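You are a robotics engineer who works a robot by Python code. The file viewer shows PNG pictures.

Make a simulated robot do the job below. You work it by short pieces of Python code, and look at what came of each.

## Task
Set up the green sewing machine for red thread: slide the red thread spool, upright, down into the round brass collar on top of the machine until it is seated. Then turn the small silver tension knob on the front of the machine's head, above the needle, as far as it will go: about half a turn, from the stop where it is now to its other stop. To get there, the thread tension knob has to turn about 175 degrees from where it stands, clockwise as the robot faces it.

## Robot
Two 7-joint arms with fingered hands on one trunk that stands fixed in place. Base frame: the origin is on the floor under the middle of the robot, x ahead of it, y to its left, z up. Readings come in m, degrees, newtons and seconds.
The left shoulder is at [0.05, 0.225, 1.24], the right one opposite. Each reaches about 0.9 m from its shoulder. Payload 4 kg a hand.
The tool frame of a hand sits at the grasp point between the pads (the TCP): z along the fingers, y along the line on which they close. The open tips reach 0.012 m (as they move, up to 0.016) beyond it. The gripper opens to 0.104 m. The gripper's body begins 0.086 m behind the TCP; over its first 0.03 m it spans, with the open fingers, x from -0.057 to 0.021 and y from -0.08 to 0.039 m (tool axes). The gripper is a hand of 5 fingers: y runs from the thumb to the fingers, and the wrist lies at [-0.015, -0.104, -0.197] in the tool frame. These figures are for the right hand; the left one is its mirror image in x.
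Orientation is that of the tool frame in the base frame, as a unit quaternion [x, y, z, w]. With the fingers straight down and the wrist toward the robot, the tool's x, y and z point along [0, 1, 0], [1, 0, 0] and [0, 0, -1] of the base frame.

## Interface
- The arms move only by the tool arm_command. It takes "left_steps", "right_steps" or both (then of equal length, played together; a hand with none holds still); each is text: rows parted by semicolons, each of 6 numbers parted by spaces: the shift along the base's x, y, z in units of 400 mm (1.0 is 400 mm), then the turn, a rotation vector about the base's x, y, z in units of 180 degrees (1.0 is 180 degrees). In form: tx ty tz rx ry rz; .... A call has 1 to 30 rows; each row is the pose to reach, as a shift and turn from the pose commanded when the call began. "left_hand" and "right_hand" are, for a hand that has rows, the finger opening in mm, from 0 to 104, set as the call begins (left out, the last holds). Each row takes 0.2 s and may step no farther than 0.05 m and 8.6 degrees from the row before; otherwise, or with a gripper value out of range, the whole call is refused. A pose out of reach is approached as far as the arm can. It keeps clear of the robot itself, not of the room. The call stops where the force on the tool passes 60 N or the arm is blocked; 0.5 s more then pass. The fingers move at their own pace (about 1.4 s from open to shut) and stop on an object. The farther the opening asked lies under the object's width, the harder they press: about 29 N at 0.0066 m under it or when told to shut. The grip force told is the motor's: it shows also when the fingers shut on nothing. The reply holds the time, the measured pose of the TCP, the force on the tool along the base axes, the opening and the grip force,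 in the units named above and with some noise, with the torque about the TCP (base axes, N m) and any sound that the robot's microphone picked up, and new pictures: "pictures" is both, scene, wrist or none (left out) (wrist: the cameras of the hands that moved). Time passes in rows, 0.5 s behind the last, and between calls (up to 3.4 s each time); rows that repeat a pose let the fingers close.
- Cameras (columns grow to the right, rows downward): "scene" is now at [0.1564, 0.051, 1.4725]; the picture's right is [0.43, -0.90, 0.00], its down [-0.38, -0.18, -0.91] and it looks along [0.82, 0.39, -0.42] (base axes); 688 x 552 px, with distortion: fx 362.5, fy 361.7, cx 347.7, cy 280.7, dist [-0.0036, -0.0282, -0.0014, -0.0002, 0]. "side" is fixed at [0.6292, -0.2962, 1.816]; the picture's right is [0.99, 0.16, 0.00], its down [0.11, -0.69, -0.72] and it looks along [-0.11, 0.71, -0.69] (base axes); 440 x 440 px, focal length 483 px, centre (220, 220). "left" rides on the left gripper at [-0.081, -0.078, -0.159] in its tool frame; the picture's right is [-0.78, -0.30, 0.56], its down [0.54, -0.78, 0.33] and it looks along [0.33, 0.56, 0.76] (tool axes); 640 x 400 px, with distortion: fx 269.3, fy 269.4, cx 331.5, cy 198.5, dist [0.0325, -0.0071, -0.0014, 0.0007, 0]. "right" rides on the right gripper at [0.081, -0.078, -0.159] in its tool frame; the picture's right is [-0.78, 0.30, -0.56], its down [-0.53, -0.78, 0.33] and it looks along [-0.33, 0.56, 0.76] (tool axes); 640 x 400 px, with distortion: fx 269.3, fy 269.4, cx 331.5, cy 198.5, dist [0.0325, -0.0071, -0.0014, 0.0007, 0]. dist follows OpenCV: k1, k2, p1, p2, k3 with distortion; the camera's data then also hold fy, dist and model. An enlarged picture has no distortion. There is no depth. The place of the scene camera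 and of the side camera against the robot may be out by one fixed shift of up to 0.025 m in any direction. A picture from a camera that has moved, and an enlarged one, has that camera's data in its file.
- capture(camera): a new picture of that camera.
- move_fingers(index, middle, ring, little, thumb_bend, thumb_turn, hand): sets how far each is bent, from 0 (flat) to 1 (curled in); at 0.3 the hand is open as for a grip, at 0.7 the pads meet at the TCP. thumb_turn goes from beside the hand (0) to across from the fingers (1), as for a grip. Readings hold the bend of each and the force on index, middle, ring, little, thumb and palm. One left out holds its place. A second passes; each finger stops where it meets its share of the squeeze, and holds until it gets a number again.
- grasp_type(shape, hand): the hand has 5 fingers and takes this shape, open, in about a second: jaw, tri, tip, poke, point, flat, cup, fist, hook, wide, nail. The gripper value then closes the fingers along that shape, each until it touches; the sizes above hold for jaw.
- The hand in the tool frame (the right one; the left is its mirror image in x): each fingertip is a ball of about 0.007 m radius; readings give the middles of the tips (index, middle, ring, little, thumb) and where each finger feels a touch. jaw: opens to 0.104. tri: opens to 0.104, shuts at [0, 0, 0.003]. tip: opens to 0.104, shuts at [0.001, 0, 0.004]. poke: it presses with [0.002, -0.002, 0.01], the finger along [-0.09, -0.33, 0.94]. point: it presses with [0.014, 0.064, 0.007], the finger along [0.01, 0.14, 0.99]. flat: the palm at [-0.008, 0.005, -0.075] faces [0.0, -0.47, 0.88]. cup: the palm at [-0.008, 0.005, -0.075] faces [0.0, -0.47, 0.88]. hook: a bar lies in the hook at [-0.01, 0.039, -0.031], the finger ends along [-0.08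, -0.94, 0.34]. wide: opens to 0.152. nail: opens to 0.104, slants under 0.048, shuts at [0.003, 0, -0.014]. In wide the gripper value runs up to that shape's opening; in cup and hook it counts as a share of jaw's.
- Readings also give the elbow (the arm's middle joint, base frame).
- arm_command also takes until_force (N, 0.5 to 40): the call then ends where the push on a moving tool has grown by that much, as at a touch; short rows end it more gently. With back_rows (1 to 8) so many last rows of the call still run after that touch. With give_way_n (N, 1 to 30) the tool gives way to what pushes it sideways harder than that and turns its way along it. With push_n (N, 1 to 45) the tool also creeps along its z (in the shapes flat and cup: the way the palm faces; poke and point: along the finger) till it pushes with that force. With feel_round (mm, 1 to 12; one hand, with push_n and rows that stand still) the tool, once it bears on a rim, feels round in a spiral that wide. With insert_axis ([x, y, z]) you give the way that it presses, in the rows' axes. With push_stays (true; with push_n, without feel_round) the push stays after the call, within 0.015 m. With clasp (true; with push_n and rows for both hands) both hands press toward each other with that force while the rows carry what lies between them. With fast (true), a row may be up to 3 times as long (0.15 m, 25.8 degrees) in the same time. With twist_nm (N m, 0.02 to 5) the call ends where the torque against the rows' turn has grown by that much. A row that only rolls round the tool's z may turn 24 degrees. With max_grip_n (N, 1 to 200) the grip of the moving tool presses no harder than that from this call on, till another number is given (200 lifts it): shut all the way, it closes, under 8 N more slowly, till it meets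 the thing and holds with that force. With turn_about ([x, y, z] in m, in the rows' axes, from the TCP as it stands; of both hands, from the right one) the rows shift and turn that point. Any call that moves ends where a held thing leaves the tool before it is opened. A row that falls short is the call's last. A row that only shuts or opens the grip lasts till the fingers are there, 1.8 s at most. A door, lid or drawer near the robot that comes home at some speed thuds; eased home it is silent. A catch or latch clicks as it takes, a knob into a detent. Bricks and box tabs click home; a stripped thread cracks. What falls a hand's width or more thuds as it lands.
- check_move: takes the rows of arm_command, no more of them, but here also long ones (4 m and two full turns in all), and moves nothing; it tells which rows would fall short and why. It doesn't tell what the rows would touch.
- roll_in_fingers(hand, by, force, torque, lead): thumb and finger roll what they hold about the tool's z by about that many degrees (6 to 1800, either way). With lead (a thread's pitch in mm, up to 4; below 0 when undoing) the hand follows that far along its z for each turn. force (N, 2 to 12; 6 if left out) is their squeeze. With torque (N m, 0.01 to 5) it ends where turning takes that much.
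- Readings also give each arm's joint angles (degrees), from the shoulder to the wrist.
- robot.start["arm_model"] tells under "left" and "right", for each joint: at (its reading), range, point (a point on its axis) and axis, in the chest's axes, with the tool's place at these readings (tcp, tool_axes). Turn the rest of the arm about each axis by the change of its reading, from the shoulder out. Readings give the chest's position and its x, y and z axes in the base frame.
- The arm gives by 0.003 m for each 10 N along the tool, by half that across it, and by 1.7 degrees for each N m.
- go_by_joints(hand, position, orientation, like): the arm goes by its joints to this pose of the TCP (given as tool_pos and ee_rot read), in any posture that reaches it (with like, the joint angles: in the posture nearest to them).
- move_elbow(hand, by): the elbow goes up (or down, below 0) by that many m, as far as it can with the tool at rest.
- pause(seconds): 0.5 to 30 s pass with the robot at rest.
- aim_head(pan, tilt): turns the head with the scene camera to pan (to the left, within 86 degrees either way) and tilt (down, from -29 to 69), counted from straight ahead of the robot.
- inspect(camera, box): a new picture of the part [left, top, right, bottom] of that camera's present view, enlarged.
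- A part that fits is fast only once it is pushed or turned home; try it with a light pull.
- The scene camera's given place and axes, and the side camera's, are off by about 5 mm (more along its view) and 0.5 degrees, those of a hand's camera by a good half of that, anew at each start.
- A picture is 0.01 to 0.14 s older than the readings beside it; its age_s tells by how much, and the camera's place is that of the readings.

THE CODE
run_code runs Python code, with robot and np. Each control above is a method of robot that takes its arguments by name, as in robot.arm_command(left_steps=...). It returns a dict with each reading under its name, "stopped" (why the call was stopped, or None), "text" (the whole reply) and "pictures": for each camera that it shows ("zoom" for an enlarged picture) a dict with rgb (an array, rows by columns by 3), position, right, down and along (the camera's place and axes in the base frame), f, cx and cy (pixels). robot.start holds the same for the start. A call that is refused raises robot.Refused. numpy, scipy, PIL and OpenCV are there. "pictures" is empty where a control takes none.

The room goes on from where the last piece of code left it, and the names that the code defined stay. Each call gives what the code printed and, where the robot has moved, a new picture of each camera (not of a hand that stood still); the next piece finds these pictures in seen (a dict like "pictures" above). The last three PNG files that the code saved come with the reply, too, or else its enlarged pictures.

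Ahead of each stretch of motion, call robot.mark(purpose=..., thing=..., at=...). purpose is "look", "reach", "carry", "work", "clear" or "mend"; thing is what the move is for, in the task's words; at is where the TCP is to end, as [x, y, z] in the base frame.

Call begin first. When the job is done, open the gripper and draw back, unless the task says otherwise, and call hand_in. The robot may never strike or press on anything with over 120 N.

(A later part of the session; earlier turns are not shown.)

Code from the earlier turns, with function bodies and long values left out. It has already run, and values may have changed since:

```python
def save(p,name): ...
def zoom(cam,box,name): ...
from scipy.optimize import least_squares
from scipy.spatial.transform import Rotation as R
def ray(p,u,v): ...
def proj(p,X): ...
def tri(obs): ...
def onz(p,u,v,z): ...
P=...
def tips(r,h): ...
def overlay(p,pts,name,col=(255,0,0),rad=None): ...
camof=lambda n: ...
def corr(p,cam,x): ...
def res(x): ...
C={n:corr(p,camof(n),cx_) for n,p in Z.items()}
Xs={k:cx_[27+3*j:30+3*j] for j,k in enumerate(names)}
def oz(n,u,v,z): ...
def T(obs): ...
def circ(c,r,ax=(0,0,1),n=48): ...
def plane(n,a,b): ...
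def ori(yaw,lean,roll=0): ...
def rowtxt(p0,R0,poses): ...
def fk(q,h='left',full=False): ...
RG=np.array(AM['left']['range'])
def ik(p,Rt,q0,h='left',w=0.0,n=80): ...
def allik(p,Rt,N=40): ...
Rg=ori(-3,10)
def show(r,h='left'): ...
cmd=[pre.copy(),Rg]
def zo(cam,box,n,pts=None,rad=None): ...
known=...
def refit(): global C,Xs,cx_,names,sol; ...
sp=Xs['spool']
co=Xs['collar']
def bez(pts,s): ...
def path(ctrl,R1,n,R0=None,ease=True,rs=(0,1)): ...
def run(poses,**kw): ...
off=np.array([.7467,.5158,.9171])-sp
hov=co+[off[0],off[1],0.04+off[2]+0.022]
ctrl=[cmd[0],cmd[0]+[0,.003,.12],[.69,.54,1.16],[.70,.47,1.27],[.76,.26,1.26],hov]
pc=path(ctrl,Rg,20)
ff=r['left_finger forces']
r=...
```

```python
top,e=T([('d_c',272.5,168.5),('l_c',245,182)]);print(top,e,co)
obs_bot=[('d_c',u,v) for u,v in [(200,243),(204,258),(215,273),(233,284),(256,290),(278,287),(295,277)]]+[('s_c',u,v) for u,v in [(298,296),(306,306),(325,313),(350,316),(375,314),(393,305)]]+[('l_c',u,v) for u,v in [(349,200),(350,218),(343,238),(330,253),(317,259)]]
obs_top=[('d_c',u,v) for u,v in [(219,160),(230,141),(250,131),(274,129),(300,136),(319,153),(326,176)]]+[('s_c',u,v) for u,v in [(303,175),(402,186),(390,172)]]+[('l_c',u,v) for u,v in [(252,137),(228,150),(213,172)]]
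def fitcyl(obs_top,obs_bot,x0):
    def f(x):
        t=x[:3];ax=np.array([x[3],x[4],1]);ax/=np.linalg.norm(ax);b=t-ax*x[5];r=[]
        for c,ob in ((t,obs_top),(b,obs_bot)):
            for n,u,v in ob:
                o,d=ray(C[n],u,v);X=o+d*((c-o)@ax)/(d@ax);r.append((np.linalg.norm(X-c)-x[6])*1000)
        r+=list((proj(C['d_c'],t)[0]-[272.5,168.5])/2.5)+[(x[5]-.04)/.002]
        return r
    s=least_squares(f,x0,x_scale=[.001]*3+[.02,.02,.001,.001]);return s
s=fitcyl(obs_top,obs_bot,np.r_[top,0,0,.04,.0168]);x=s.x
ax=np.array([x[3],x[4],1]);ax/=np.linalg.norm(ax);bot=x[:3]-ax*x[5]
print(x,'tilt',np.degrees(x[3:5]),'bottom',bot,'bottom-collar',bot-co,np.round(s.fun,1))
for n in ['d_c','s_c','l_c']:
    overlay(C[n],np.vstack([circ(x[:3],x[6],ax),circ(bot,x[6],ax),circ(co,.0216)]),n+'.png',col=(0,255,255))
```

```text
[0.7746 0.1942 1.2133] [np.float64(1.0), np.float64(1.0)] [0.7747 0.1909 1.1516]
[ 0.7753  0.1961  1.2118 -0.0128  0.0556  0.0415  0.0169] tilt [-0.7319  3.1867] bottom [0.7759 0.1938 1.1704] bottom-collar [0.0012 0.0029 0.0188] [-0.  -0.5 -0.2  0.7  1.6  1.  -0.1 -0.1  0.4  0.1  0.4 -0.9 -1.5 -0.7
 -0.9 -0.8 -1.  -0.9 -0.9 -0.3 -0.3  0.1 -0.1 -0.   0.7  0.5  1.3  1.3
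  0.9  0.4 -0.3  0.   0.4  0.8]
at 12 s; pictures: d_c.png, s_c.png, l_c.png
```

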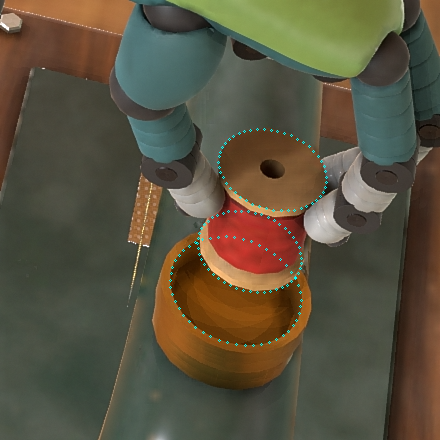

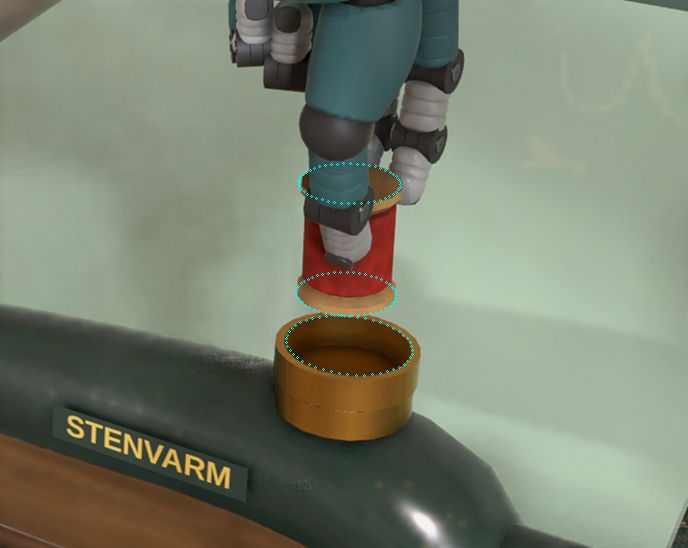

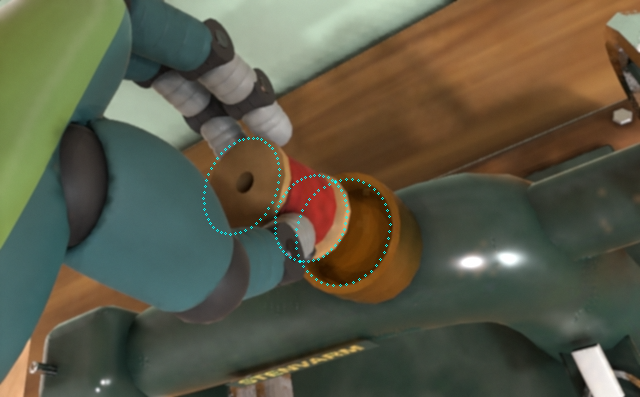

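```python
s=fitcyl([o for o in obs_top if o[0]!='l_c'],[o for o in obs_bot if o[0]!='l_c'],x);x2=s.x
ax=np.array([x2[3],x2[4],1]);ax/=np.linalg.norm(ax);bot2=x2[:3]-ax*x2[5]
rim=[('s_c',u,v) for u,v in [(275,342),(420,350),(345,376),(310,368),(390,371),(300,319),(400,327)]]+[('d_c',u,v) for u,v in [(160,275),(170,251),(172,315),(200,340),(240,352),(280,347),(303,330),(312,303)]]
def fr(y): return [(np.linalg.norm(oz(n,u,v,y[2])-y[:3])-y[3])*1000 for n,u,v in rim]
sr=least_squares(fr,np.r_[co,.025],x_scale=.001)
print('rim',sr.x,np.round(sr.fun,1)); print(x2,np.degrees(x2[3:5]),bot2-sr.x[:3],bot2-co,np.round(s.fun,1))
```

```text
rim [0.7746 0.191  1.1522 0.0244] [ 1.1 -0.3 -0.7 -0.4 -2.2 -1.5 -0.9  0.6  0.2  1.   1.   0.3  0.4  0.7
  0.7]
[ 0.7754  0.1959  1.2122 -0.0272  0.0278  0.042   0.0168] [-1.5583  1.5916] [0.002  0.0038 0.018 ] [0.0018 0.0039 0.0186] [ 0.2 -0.4 -0.4  0.3  1.1  0.6 -0.3 -0.4  0.3 -0.4 -0.  -0.1 -0.  -0.4
 -0.4 -0.6 -0.3 -0.7  0.1 -0.1 -0.   0.8  1.1  0.2  0.4  1. ]
at 12 s; pictures: none, as the robot has not moved
```

```python
Rp=R.from_euler('x',1.5,degrees=True)*Rg
a=cmd[0]+[-.001,-.004,-.012]
ps=[(cmd[0]+[-.0005,-.002,-.005],R.from_euler('x',.75,degrees=True)*Rg),(a,Rp)]+[(a-[0,0,d],Rp) for d in (.005,.010,.014,.017,.0195,.0215,.0235,.0255,.0275)]
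robot.mark(purpose='carry',thing='red thread spool into the brass collar',at=(a-[0,0,.02]).round(4).tolist())
r=run(ps,until_force=3); show(r); r4=r
zo('left',[270,160,460,350],'l_c2')
zo('scene',[365,250,475,350],'s_c2')
zo('side',[305,275,395,365],'d_c2')
```

```text
stopped stopped in row 9 (left hand): the force on the tool changed by as much as was asked; the commanded pose now lies on the row's line, as far along as the tool got
t 14.2
left_tool_pos [0.7725, 0.1862, 1.1761]
left_ee_rot [0.723, 0.686, 0.069, 0.054]
left_force [0.1, 0.1, 1.8]
left_moment [0.01, 0.02, 0.03]
left_grip_width 0.0247
left_gripper_force 12.2
left_bend [0.63, 0.6, 1.0, 1.0, 0.59, 1.0]
left_finger forces [4.1, 7.9, 0.0, 0.0, 10.5, 0.0]
left_fingertips [[-0.009, 0.0165, 0.0037], [0.0089, 0.02, 0.0039], [0.0248, -0.0042, -0.0661], [0.0366, -0.0061, -0.07], [-0.0004, -0.0213, 0.0031]]
left_joint angles [88.5, 26.6, -65.6, 63.9, 52.7, -70.6, 31.0]
left_elbow [0.3707, 0.3643, 1.2416]
left_touch [[-0.005, 0.0132, 0.003], [0.0079, 0.0162, 0.0032], None, None, [0.0021, -0.0163, 0.0027]]
left joints allow a turn about the tool's z of [60.0, -80.0]
stopped in row 9 (left hand) the force on the tool changed by as much as was asked; the commanded pose now lies on the row's line, as far along as the tool got
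l_c2 {'f': 566.2, 'cx': 250.5, 'cy': 80.7, 'rgb': (397, 640, 3)}
s_c2 {'f': 1978.4, 'cx': -51.5, 'cy': 167.7, 'rgb': (548, 688, 3)}
d_c2 {'f': 2361.8, 'cx': -415.6, 'cy': -268.9, 'rgb': (440, 440, 3)}
at 14 s; pictures: scene, left, side, l_c2.png, s_c2.png, d_c2.png
```

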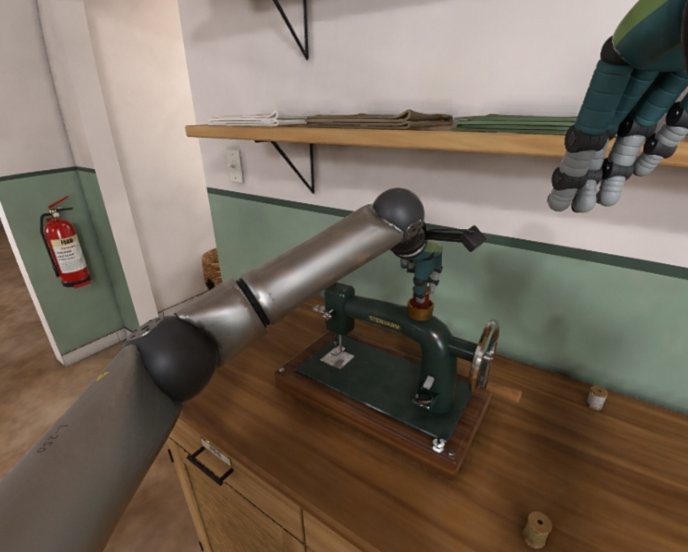

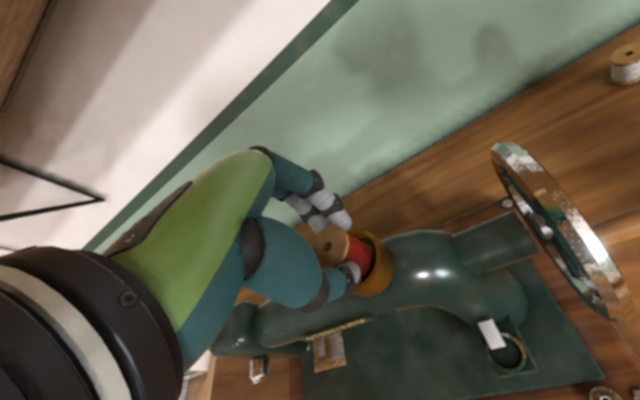

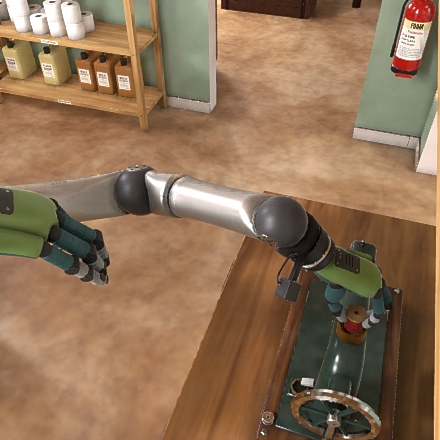

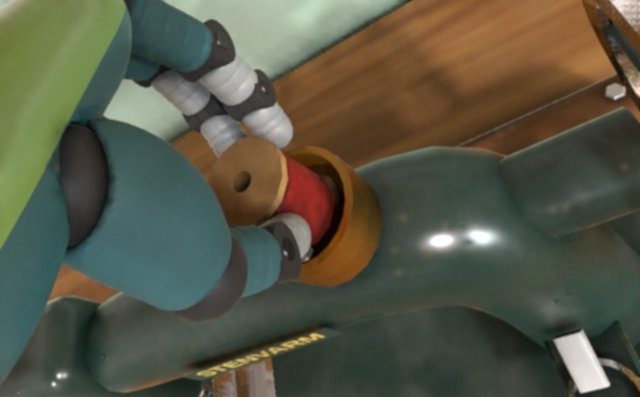

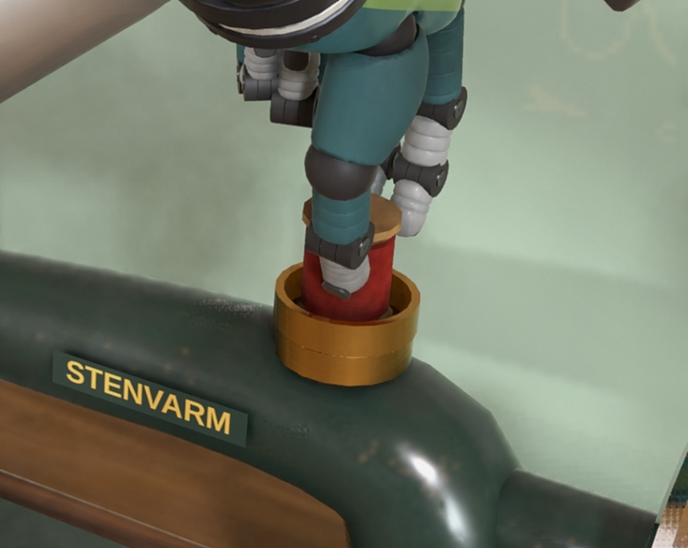

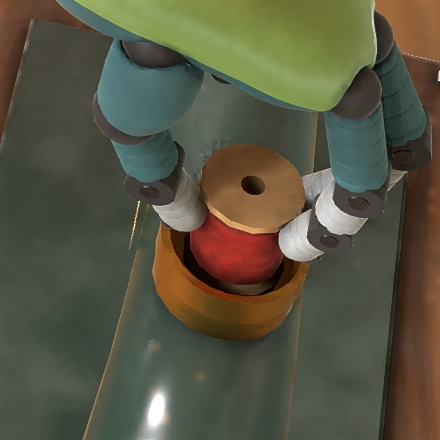

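```python
qc=np.array(r4['left_joint angles'])
nk=np.array([.9896,-.1435,0]);nk/=np.linalg.norm(nk)
def kori(phi):  # phi 0: fingers above, thumb below; + is clockwise as the robot faces it
    y=np.array([0,0,1.]);x=np.cross(y,nk)
    return R.from_rotvec(nk*np.radians(phi))*R.from_matrix(np.stack([x,y,nk],1))
kf=Xs['knob'];kt=kf+nk*.005
def margin(q): return np.minimum(q-RG[:,0],RG[:,1]-q).min()
def ikc(p,Rt,q0,it=6):
    q=np.array(q0,float)
    for k in range(it):
        q,e=ik(p,Rt,q)
        if k<it-1:
            mid=RG.mean(1);half=(RG[:,1]-RG[:,0])/2;u=(q-mid)/half
            q=np.clip(q-6*u**3,RG[:,0]+1,RG[:,1]-1)
    return q,e
q=qc.copy()
for p,Rr in path([cmd[0],[.68,.25,1.28],kt-nk*.1,kt],kori(0),10): q,e=ikc(p,Rr,q)
q00=q.copy()
for sgn in(-1,1):
    q=q00.copy()
    for phi in range(0,sgn*200,sgn*15):
        q,e=ikc(kt,kori(phi),q);pts=fk(q,full=True)[2]
        print(phi,np.round(q),round(e,4),round(margin(q)),np.round(pts[3],2),np.round(pts[5],2))
for n in ['d_h2','s_h2','r_head']:
    overlay(C[n],np.vstack([circ(kf,.008,nk,24),circ(kf+nk*.004,.0105,nk,24),circ(kf+nk*.021,.0105,nk,24)]),n+'.png',col=(255,0,255))
```

```text
0 [ 35.  12.  19.  57. -39.  43.  48.] 0.0 35 [0.26 0.3  0.97] [0.57 0.43 0.98]
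-15 [ 34.   8.  20.  62. -33.  34.  54.] 0.0 31 [0.26 0.28 0.96] [0.57 0.4  0.98]
-30 [ 33.   4.  22.  67. -27.  25.  58.] 0.0 27 [0.25 0.26 0.96] [0.56 0.37 0.98]
-45 [ 32.  -0.  23.  71. -22.  14.  61.] 0.0 23 [0.25 0.23 0.95] [0.56 0.35 1.  ]
-60 [ 33.  -5.  27.  76. -17.   4.  63.] 0.0 18 [0.26 0.2  0.96] [0.56 0.33 1.02]
-75 [ 36. -11.  32.  80. -15.  -7.  66.] 0.0 12 [0.27 0.17 0.97] [0.55 0.32 1.04]
-90 [ 40. -17.  38.  83. -16. -17.  70.] 0.0 6 [0.28 0.14 0.99] [0.55 0.31 1.07]
-105 [ 45. -20.  43.  85. -19. -28.  78.] 0.0 3 [0.3  0.12 1.01] [0.55 0.31 1.09]
-120 [ 48. -20.  44.  86. -21. -40.  90.] 0.0 3 [0.31 0.12 1.03] [0.55 0.32 1.12]
-135 [ 51. -20.  46.  86. -20. -52.  99.] 0.0 3 [0.32 0.12 1.04] [0.55 0.33 1.15]
-150 [ 55. -18.  49.  85. -18. -62. 107.] 0.0 5 [0.33 0.13 1.06] [0.56 0.35 1.16]
-165 [ 59. -17.  53.  83. -16. -72. 114.] 0.0 6 [0.35 0.14 1.08] [0.56 0.37 1.18]
-180 [ 64. -15.  58.  80. -14. -80. 121.] 0.0 8 [0.36 0.15 1.1 ] [0.56 0.4  1.19]
-195 [ 68. -13.  65.  77. -12. -86. 128.] 0.0 10 [0.37 0.17 1.12] [0.57 0.43 1.19]
0 [ 35.  12.  19.  57. -39.  43.  48.] 0.0 35 [0.26 0.3  0.97] [0.57 0.43 0.98]
15 [ 37.  16.  15.  54. -41.  50.  41.] 0.0 39 [0.27 0.33 0.98] [0.57 0.45 0.98]
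30 [ 39.  21.  11.  51. -45.  55.  34.] 0.0001 44 [0.27 0.35 1.  ] [0.58 0.48 1.  ]
45 [ 41.  25.   6.  50. -48.  58.  27.] 0.0001 48 [0.27 0.38 1.01] [0.58 0.5  1.02]
60 [ 42.  29.   1.  50. -52.  60.  21.] 0.0001 48 [0.27 0.4  1.03] [0.58 0.51 1.04]
75 [ 44.  33.  -5.  52. -57.  60.  16.] 0.0 50 [0.27 0.41 1.04] [0.58 0.52 1.07]
90 [ 45.  37. -11.  55. -62.  59.  12.] 0.0 53 [0.26 0.43 1.05] [0.58 0.52 1.1 ]
105 [ 47.  41. -18.  59. -68.  56.   9.] 0.0 57 [0.26 0.45 1.07] [0.58 0.51 1.12]
120 [ 49.  44. -25.  63. -75.  53.   7.] 0.0 61 [0.26 0.46 1.09] [0.58 0.5  1.15]
135 [ 52.  48. -33.  68. -84.  50.   7.] 0.0 65 [0.25 0.48 1.1 ] [0.58 0.48 1.17]
150 [ 55.  51. -41.  72. -94.  47.  10.] 0.0001 68 [0.25 0.49 1.12] [0.57 0.45 1.18]
165 [  59.   53.  -49.   77. -107.   46.   13.] 0.0001 57 [0.25 0.49 1.14] [0.57 0.43 1.19]
180 [  62.   53.  -56.   80. -122.   47.   17.] 0.0 42 [0.25 0.5  1.15] [0.56 0.4  1.19]
195 [  64.   53.  -61.   83. -136.   49.   20.] 0.0 28 [0.26 0.5  1.15] [0.56 0.37 1.18]
at 14 s; pictures: d_h2.png, s_h2.png, r_head.png
```

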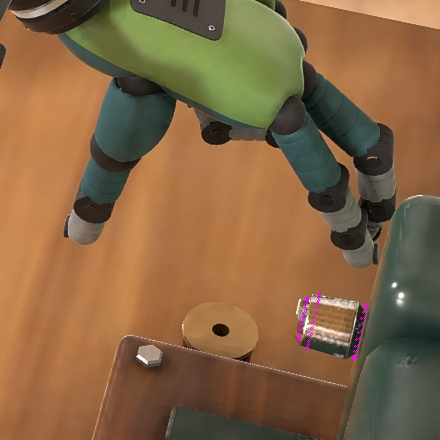

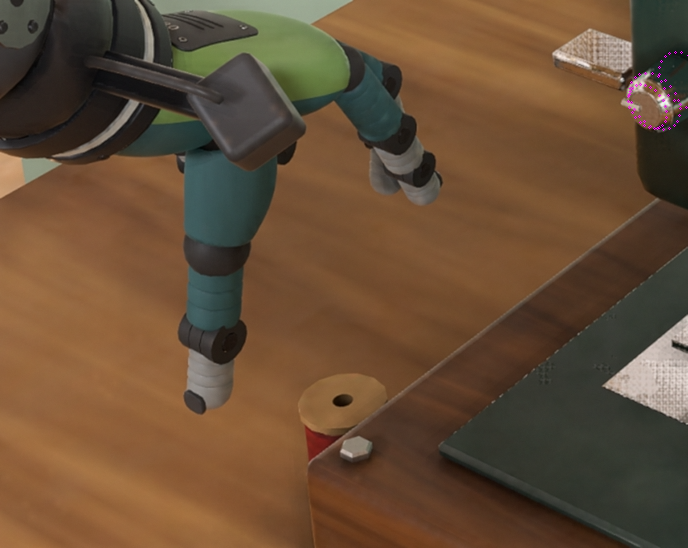

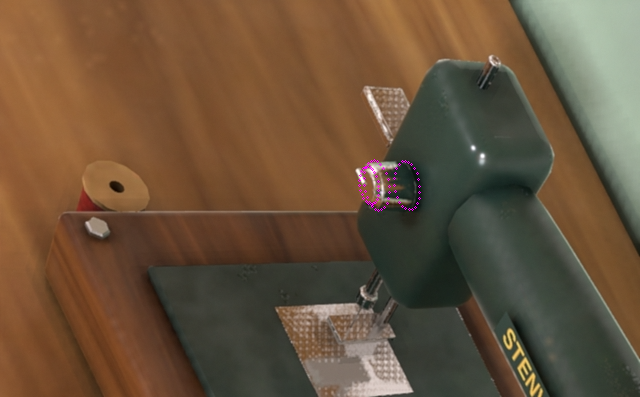

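```python
Rk=kori(0); prek=kf-nk*.04
cmd[0]=np.array(r4['left_tool_pos'])+[0,0,-.0003];cmd[1]=Rp
ctrl=[cmd[0],cmd[0]+[-.005,0,.11],[.665,.25,1.24],[.645,.40,1.09],prek]
pk=[(cmd[0].copy(),cmd[1])]+path(ctrl,Rk,19,rs=(.1,.92))
q=qc.copy();pp,Rr0=pk[0]
for p,Rr in pk:
    q,e=ikc(p,Rr,q,2);pts=fk(q,full=True)[2]
    tp=p+Rr.apply([[0,.035,.004],[0,-.035,.004]])
    print(np.round(p,3),round(np.linalg.norm(p-pp),3),round(np.degrees((Rr*Rr0.inv()).magnitude()),1),'tips',np.round(tp,3).tolist(),'wr',np.round(pts[5],2));pp,Rr0=p,Rr
kt=kf+nk*.0045
print(robot.check_move(left_steps=rowtxt(cmd[0],cmd[1],pk+[(kt,kori(a)) for a in (0,30,60,90,120,150,175,200)]))['text'])
```

```text
[0.772 0.186 1.176] 0.0 0.0 tips [[0.808, 0.184, 1.178], [0.739, 0.188, 1.166]] wr [0.64 0.2  1.35]
[0.772 0.186 1.184] 0.008 0.0 tips [[0.807, 0.184, 1.186], [0.738, 0.188, 1.174]] wr [0.64 0.2  1.36]
[0.77  0.187 1.195] 0.011 0.0 tips [[0.805, 0.185, 1.197], [0.737, 0.189, 1.185]] wr [0.63 0.2  1.37]
[0.766 0.189 1.208] 0.014 0.0 tips [[0.802, 0.187, 1.21], [0.733, 0.191, 1.198]] wr [0.63 0.21 1.38]
[0.759 0.195 1.222] 0.017 4.1 tips [[0.794, 0.193, 1.226], [0.726, 0.197, 1.209]] wr [0.61 0.21 1.39]
[0.746 0.206 1.23 ] 0.019 5.4 tips [[0.78, 0.204, 1.238], [0.714, 0.208, 1.215]] wr [0.58 0.23 1.38]
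[0.732 0.221 1.231] 0.021 6.0 tips [[0.765, 0.219, 1.242], [0.702, 0.224, 1.212]] wr [0.55 0.25 1.36]
[0.718 0.239 1.224] 0.023 6.4 tips [[0.75, 0.236, 1.239], [0.69, 0.241, 1.203]] wr [0.53 0.27 1.34]
[0.706 0.257 1.214] 0.024 6.8 tips [[0.736, 0.255, 1.233], [0.681, 0.259, 1.189]] wr [0.5  0.29 1.3 ]
[0.696 0.276 1.201] 0.025 7.0 tips [[0.723, 0.273, 1.223], [0.674, 0.277, 1.173]] wr [0.48 0.31 1.26]
[0.688 0.294 1.186] 0.025 7.1 tips [[0.712, 0.292, 1.211], [0.67, 0.296, 1.155]] wr [0.47 0.33 1.22]
[0.682 0.313 1.17 ] 0.025 7.0 tips [[0.704, 0.31, 1.198], [0.668, 0.314, 1.137]] wr [0.46 0.35 1.18]
[0.679 0.33  1.153] 0.024 6.8 tips [[0.697, 0.328, 1.184], [0.669, 0.331, 1.12]] wr [0.46 0.37 1.14]
[0.678 0.346 1.137] 0.023 6.4 tips [[0.692, 0.345, 1.169], [0.671, 0.347, 1.103]] wr [0.46 0.39 1.1 ]
[0.679 0.361 1.122] 0.021 6.0 tips [[0.69, 0.36, 1.155], [0.676, 0.361, 1.087]] wr [0.47 0.4  1.06]
[0.684 0.374 1.108] 0.019 5.4 tips [[0.691, 0.373, 1.142], [0.684, 0.373, 1.073]] wr [0.48 0.42 1.03]
[0.691 0.383 1.096] 0.017 4.7 tips [[0.696, 0.383, 1.131], [0.694, 0.383, 1.061]] wr [0.5  0.43 1.  ]
[0.7   0.389 1.088] 0.014 1.4 tips [[0.704, 0.389, 1.123], [0.704, 0.389, 1.053]] wr [0.51 0.43 0.98]
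[0.71  0.391 1.083] 0.011 0.0 tips [[0.714, 0.391, 1.118], [0.714, 0.391, 1.048]] wr [0.52 0.43 0.98]
[0.718 0.391 1.082] 0.008 0.0 tips [[0.722, 0.391, 1.117], [0.722, 0.391, 1.047]] wr [0.52 0.43 0.98]
left hand would fall short: row 28 (row 28: joint 5, 7 at its end (1 is at the shoulder); short by 0.001 m and 144.0 degrees; another posture of the arm reaches the last pose)
left fingertips at the last pose, as now bent (base frame): [[0.769, 0.399, 1.069], [0.766, 0.383, 1.059], [0.694, 0.37, 1.076], [0.688, 0.359, 1.074], [0.765, 0.378, 1.101]]
at 14 s; pictures: scene, side
```

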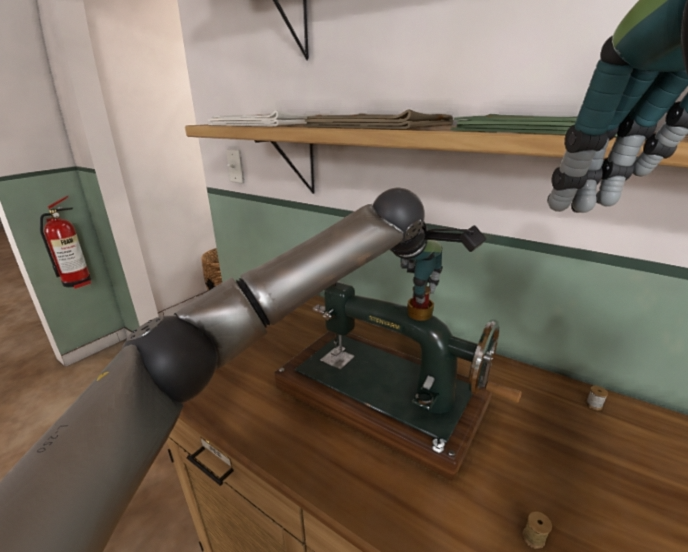

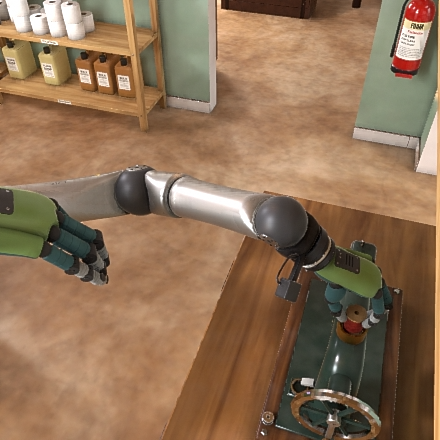

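```python
robot.mark(purpose='clear',thing='red thread spool',at=cmd[0].round(4).tolist())
r=run(pk[:1],left_hand=48); print(r['stopped'],r['left_grip_width'],r['left_finger forces'],r['left_force'])
if r['left_grip_width']>0.042 and max(r['left_finger forces'])<0.6:
    robot.mark(purpose='reach',thing='thread tension knob',at=kt.round(4).tolist())
    r=run(pk[1:]); show(r); r5=r; t5=tips(r5,'left')
    kp=np.vstack([kf,t5[[0,1,4]]])
    zo('left',[290,150,430,300],'l_k',kp)
    zo('scene',[285,275,365,345],'s_k',kp)
    zo('side',[295,230,385,350],'d_k',kp)
```

```text
None 0.0478 [0.1, 0.0, 0.0, 0.0, 0.1, 0.0] [0.0, -0.2, -0.5]
stopped None
t 20.2
left_tool_pos [0.717, 0.3919, 1.0806]
left_ee_rot [0.534, 0.463, 0.463, 0.535]
left_force [-0.1, 1.0, 1.2]
left_moment [-0.01, 0.02, 0.04]
left_grip_width 0.0478
left_gripper_force 0.1
left_bend [0.52, 0.52, 0.95, 0.96, 0.51, 1.0]
left_finger forces [0.1, 0.1, 0.1, 0.0, 0.0, 0.0]
left_fingertips [[-0.0094, 0.0308, 0.0035], [0.0087, 0.0307, 0.0044], [0.0249, -0.0063, -0.0554], [0.036, -0.0081, -0.0625], [0.0005, -0.0317, 0.0028]]
left_joint angles [29.6, 6.9, 28.4, 69.3, -52.4, 44.4, 59.7]
left_elbow [0.2393, 0.276, 0.9477]
left joints allow a turn about the tool's z of [220.0, -310.0]
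l_k {'f': 714.5, 'cx': 244.9, 'cy': 128.3, 'rgb': (397, 640, 3)}
[[327.1, 273.2], [256.2, 147.2], [211.2, 179.8], [300.2, 364.4]]
s_k {'f': 2825.6, 'cx': 521.1, 'cy': 44.6, 'rgb': (548, 688, 3)}
[[361.8, 325.3], [300.4, 297.9], [247.9, 277.8], [277.9, 489.3]]
d_k {'f': 1771.3, 'cx': -220.0, 'cy': -36.7, 'rgb': (440, 440, 3)}
[[201.8, 120.8], [139.7, 80.9], [146.7, 58.3], [126.3, 142.1]]
at 20 s; pictures: scene, left, side, l_k.png, s_k.png, d_k.png
```

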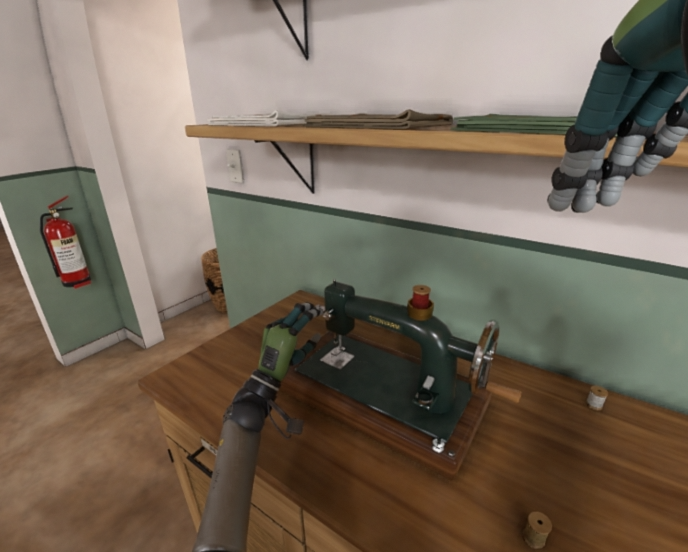

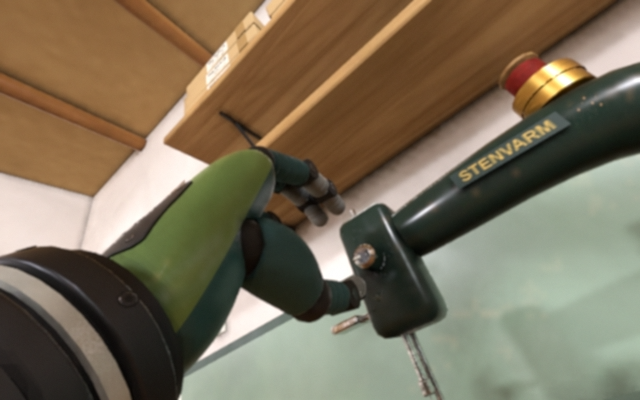

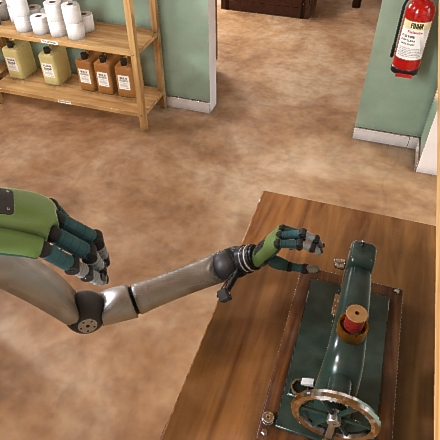

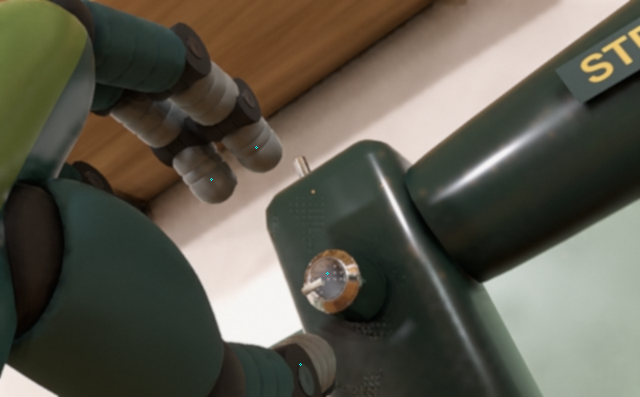

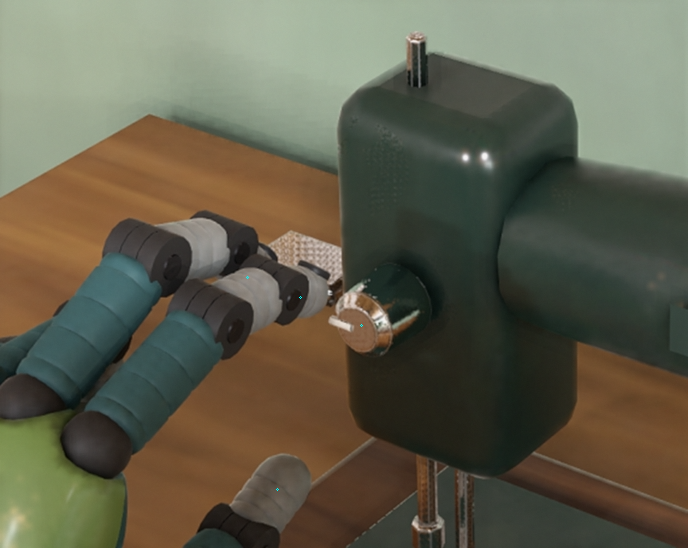

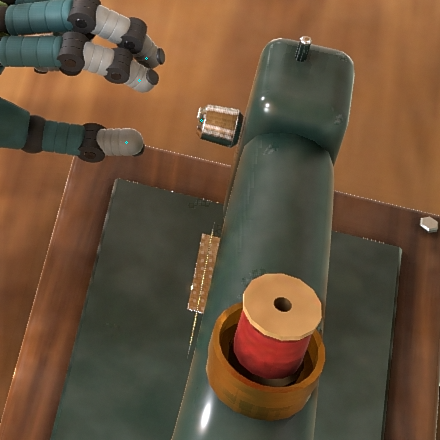

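```python
zo('left',[335,228,400,290],'l_k2')
zo('scene',[300,292,360,340],'s_k2')
zo('side',[310,232,375,297],'d_k2')
for n in ['l_k2','s_k2','d_k2']: print(n,proj(C[n],kf))
```

```text
l_k2 {'f': 1728.2, 'cx': 89.6, 'cy': -189.1, 'rgb': (397, 640, 3)}
s_k2 {'f': 4124.3, 'cx': 545.1, 'cy': -128.6, 'rgb': (548, 688, 3)}
d_k2 {'f': 3270.1, 'cx': -609.2, 'cy': -81.2, 'rgb': (440, 440, 3)}
l_k2 [[288.3742 161.3391]]
s_k2 [[312.5906 281.1737]]
d_k2 [[169.4617 209.589 ]]
at 20 s; pictures: l_k2.png, s_k2.png, d_k2.png
```

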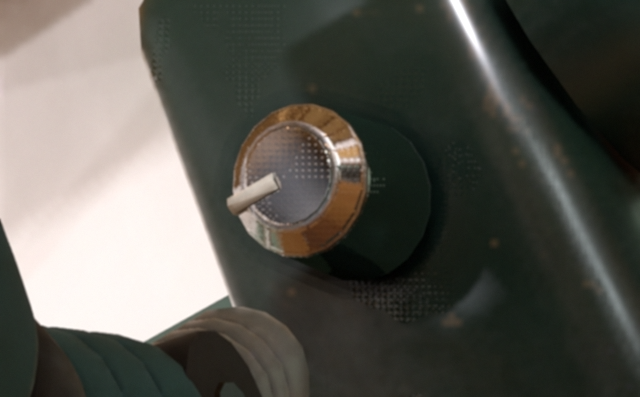

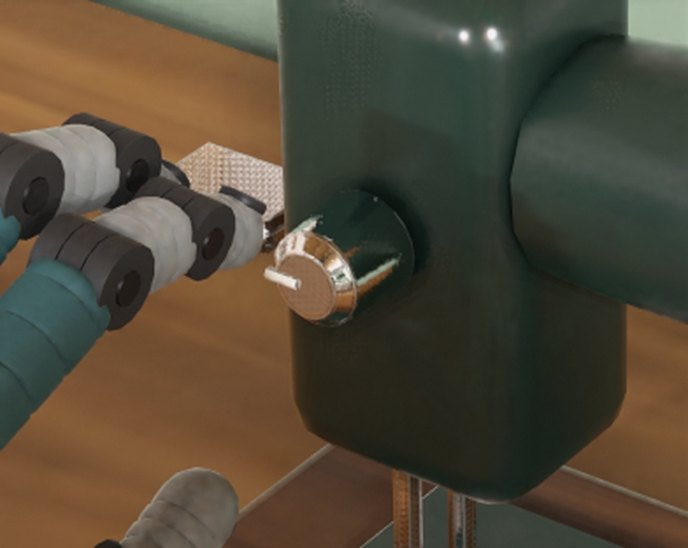

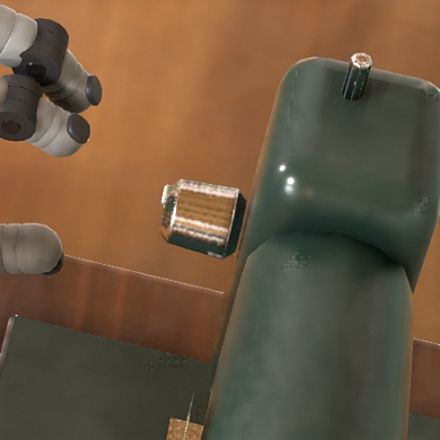

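```python
known+=[('s_k',279,484,t5[4],4),('s_k',301,294,t5[0],4),('d_k',126,142,t5[4],1.5),('d_k',140,80,t5[0],2)]
P['knob']=[('l_k2',290,174),('s_k2',305,287),('d_k2',167,212)]
P['pin']+=[('s_k',416,37),('d_k2',361,59),('l_k',299,159)]
refit(); kf=Xs['knob']
def onpl(n,u,v,c,ax):
    o,d=ray(C[n],u,v);return o+d*((c-o)@ax)/(d@ax)
left_=np.cross([0,0,1],nk)
def clock(n,a,b,dz=-.001):
    A=onpl(n,*a,kf+nk*dz,nk);B=onpl(n,*b,kf+nk*dz,nk);d=B-A
    return np.degrees(np.arctan2(-d@left_,d[2]))
print('pointer, clockwise from 12:',clock('l_k2',(277,181),(229,206)),clock('s_k2',(298,285),(265,272)))
for n in ['l_k2','s_k2','d_k2']:
    overlay(C[n],np.vstack([circ(kf,.007,nk,24),circ(kf+nk*.003,.0105,nk,24),circ(kf+nk*.020,.0105,nk,24)]),n+'.png',col=(255,0,255))
kt=kf+nk*.0045
def turnrows(angs,dp=np.zeros(3),ax=nk): return '; '.join(' '.join(f'{v:.5f}' for v in np.r_[dp/.4,ax*a/180]) for a in angs)
print(robot.check_move(left_steps=turnrows([0]+list(range(10,210,10)),kt-cmd[0]))['text'])
```

```text
cost 29.010163278363134 147 shift [0.0063 0.0034 0.0101] max 2.2371565441790606
spool [0.7469 0.5165 0.9238] [0.0007 0.0006 0.001 ]
bolt [0.7154 0.4875 0.9346] [0.0006 0.0005 0.0009]
pin [0.8008 0.3893 1.1501] [0.0004 0.0004 0.0004]
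collar [0.775  0.1908 1.151 ] [0.0008 0.0005 0.0007]
knob [0.7569 0.3862 1.0802] [0.0006 0.0005 0.0004]
platecorner [0.7271 0.4597 0.935 ] [0.0006 0.0005 0.0009]
tablecorner [1.1671 0.7234 0.8907] [0.0086 0.0052 0.0055]
plateL [0.7816 0.4214 0.9373] [0.002  0.0012 0.0021]
pointer, clockwise from 12: -87.77325145071129 -87.73220623154755
every row is in reach
left fingertips at the last pose, as now bent (base frame): [[0.769, 0.405, 1.053], [0.767, 0.388, 1.047], [0.704, 0.369, 1.077], [0.696, 0.359, 1.074], [0.764, 0.375, 1.109]]
at 20 s; pictures: scene, side, l_k2.png, s_k2.png, d_k2.png
```

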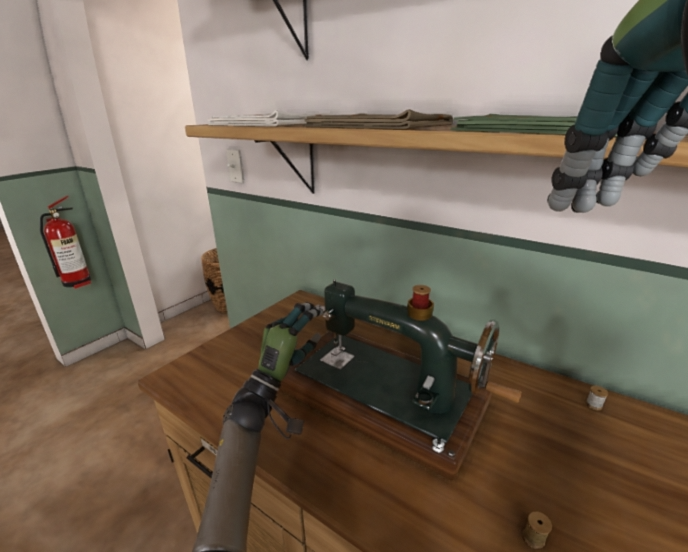

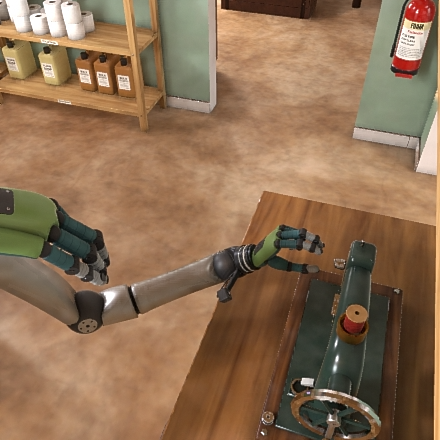

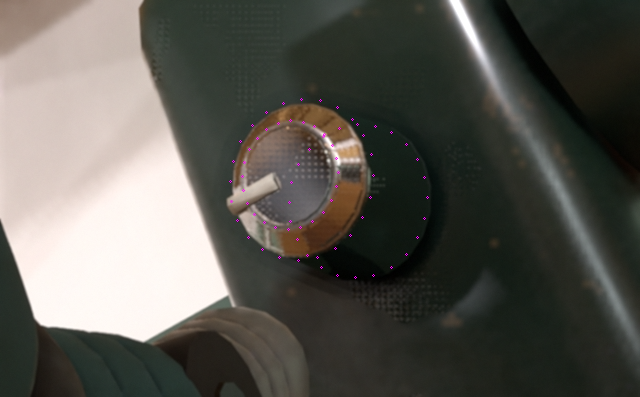

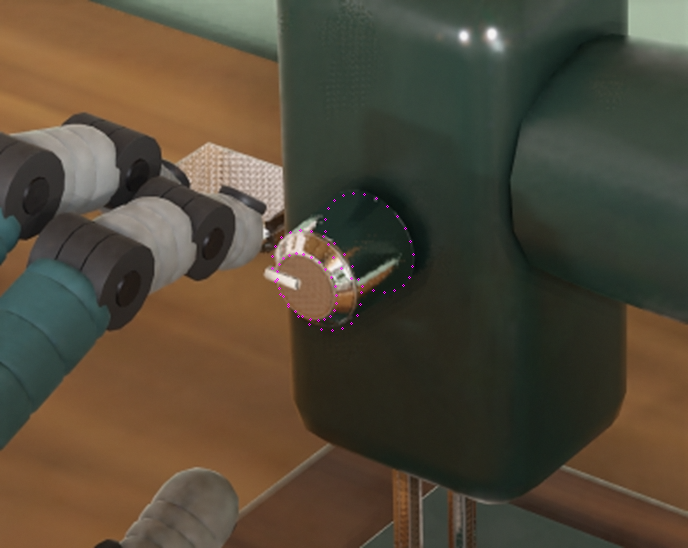

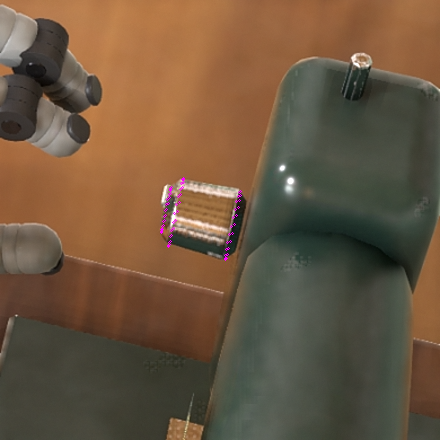

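```python
kt=kf+nk*.006
robot.mark(purpose='reach',thing='thread tension knob',at=kt.round(4).tolist())
r=run(path([cmd[0],kt-nk*.02,kt],Rk,5),left_hand=34); show(r); print('target',kt)
print(tips(r,'left')[[0,1,4]]-kf)
zo('left',[280,170,400,300],'l_k3')
zo('scene',[295,285,365,345],'s_k3')
zo('side',[305,225,380,300],'d_k3')
```

```text
stopped None
t 21.7
left_tool_pos [0.7621, 0.3857, 1.0788]
left_ee_rot [0.534, 0.463, 0.463, 0.535]
left_force [0.5, -0.2, 0.4]
left_moment [0.01, 0.02, 0.0]
left_grip_width 0.0354
left_gripper_force 0.0
left_bend [0.57, 0.57, 0.95, 0.96, 0.56, 1.0]
left_finger forces [0.0, 0.0, 0.1, 0.0, 0.0, 0.0]
left_fingertips [[-0.0089, 0.0236, 0.0044], [0.0084, 0.024, 0.0031], [0.0249, -0.0063, -0.0554], [0.036, -0.0081, -0.0625], [0.0002, -0.0242, 0.0013]]
left_joint angles [37.8, 6.9, 29.3, 56.7, -52.5, 47.6, 53.5]
left_elbow [0.2765, 0.2772, 0.9742]
left joints allow a turn about the tool's z of [220.0, -300.0]
target [0.7628 0.3854 1.0802]
[[ 0.0083 -0.0099  0.0223]
 [ 0.0095  0.0074  0.0226]
 [ 0.0066 -0.0005 -0.0256]]
l_k3 {'f': 824.2, 'cx': 294.1, 'cy': 87.1, 'rgb': (397, 640, 3)}
s_k3 {'f': 3299.4, 'cx': 505.3, 'cy': -39.7, 'rgb': (548, 688, 3)}
d_k3 {'f': 2834.1, 'cx': -498.7, 'cy': -29.3, 'rgb': (440, 440, 3)}
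at 22 s; pictures: scene, left, side, l_k3.png, s_k3.png, d_k3.png
```

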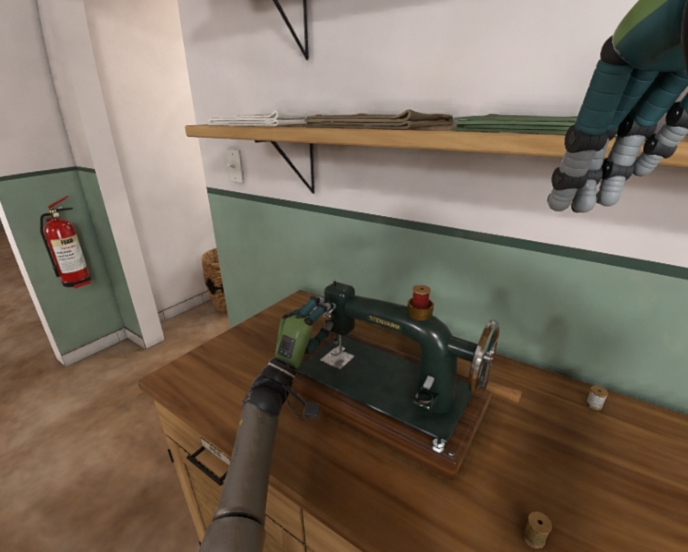

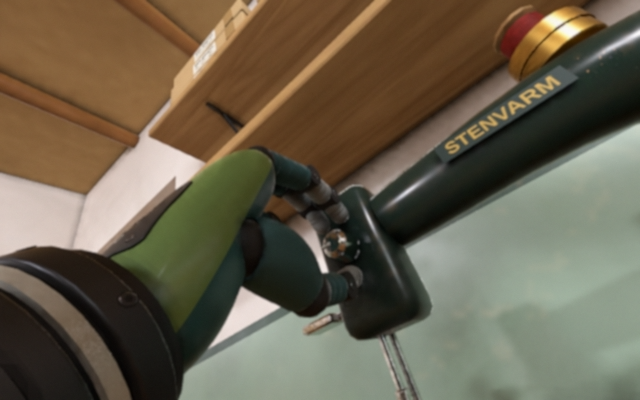

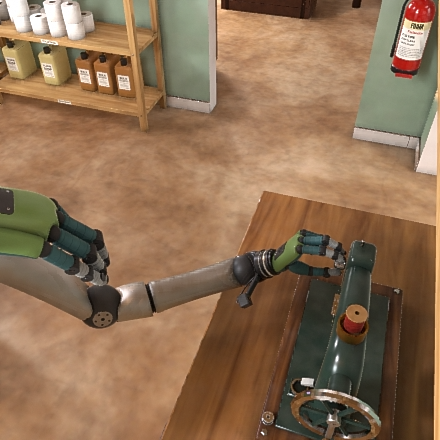

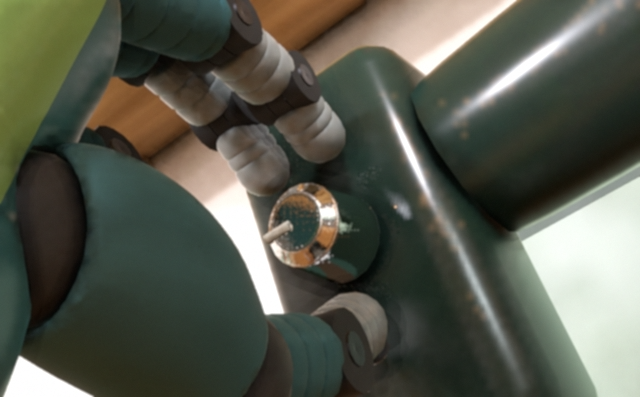

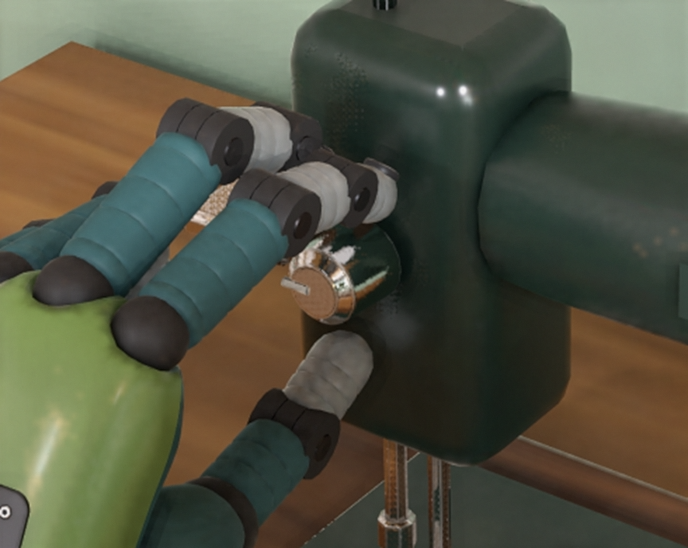

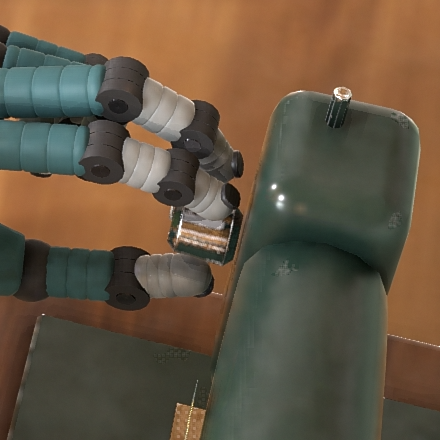

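```python
k2=cmd[0]+nk*.001+[0,0,.0008]
robot.mark(purpose='reach',thing='thread tension knob',at=k2.round(4).tolist())
r=run([(k2,Rk)]*5,left_hand=0,max_grip_n=14); show(r); r6=r
print(tips(r,'left')[[0,1,4]]-kf)
zo('left',[280,170,400,300],'l_k4')
zo('scene',[295,285,365,345],'s_k4')
zo('side',[305,225,380,300],'d_k4')
```

```text
stopped None
t 23.1
left_tool_pos [0.7639, 0.3855, 1.0803]
left_ee_rot [0.535, 0.463, 0.461, 0.536]
left_force [-0.5, -1.0, 0.7]
left_moment [-0.02, 0.02, -0.02]
left_grip_width 0.0144
left_gripper_force 9.9
left_bend [0.65, 0.66, 0.96, 0.96, 0.63, 1.0]
left_finger forces [3.1, 1.8, 0.1, 0.0, 4.1, 0.1]
left_fingertips [[-0.0097, 0.0135, 0.0039], [0.0089, 0.0126, 0.0037], [0.0247, -0.0061, -0.0556], [0.036, -0.0081, -0.0625], [0.0003, -0.0163, 0.0031]]
left_joint angles [38.0, 6.9, 29.2, 56.4, -52.5, 47.6, 53.4]
left_elbow [0.2754, 0.2779, 0.9772]
left_mean force [-0.31, -0.01, 0.22]
left_touch [[-0.0059, 0.0081, 0.0047], [0.0062, 0.0088, 0.0034], None, None, [-0.0006, -0.0111, 0.0028]]
right_mean force [0.36, -0.06, 0.05]
left joints allow a turn about the tool's z of [220.0, -300.0]
[[ 0.0095 -0.0109  0.0137]
 [ 0.012   0.0076  0.0127]
 [ 0.0101 -0.0009 -0.0162]]
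l_k4 {'f': 824.2, 'cx': 294.1, 'cy': 87.1, 'rgb': (397, 640, 3)}
s_k4 {'f': 3299.4, 'cx': 505.3, 'cy': -39.7, 'rgb': (548, 688, 3)}
d_k4 {'f': 2834.1, 'cx': -498.7, 'cy': -29.3, 'rgb': (440, 440, 3)}
at 23 s; pictures: scene, left, side, l_k4.png, s_k4.png, d_k4.png
```

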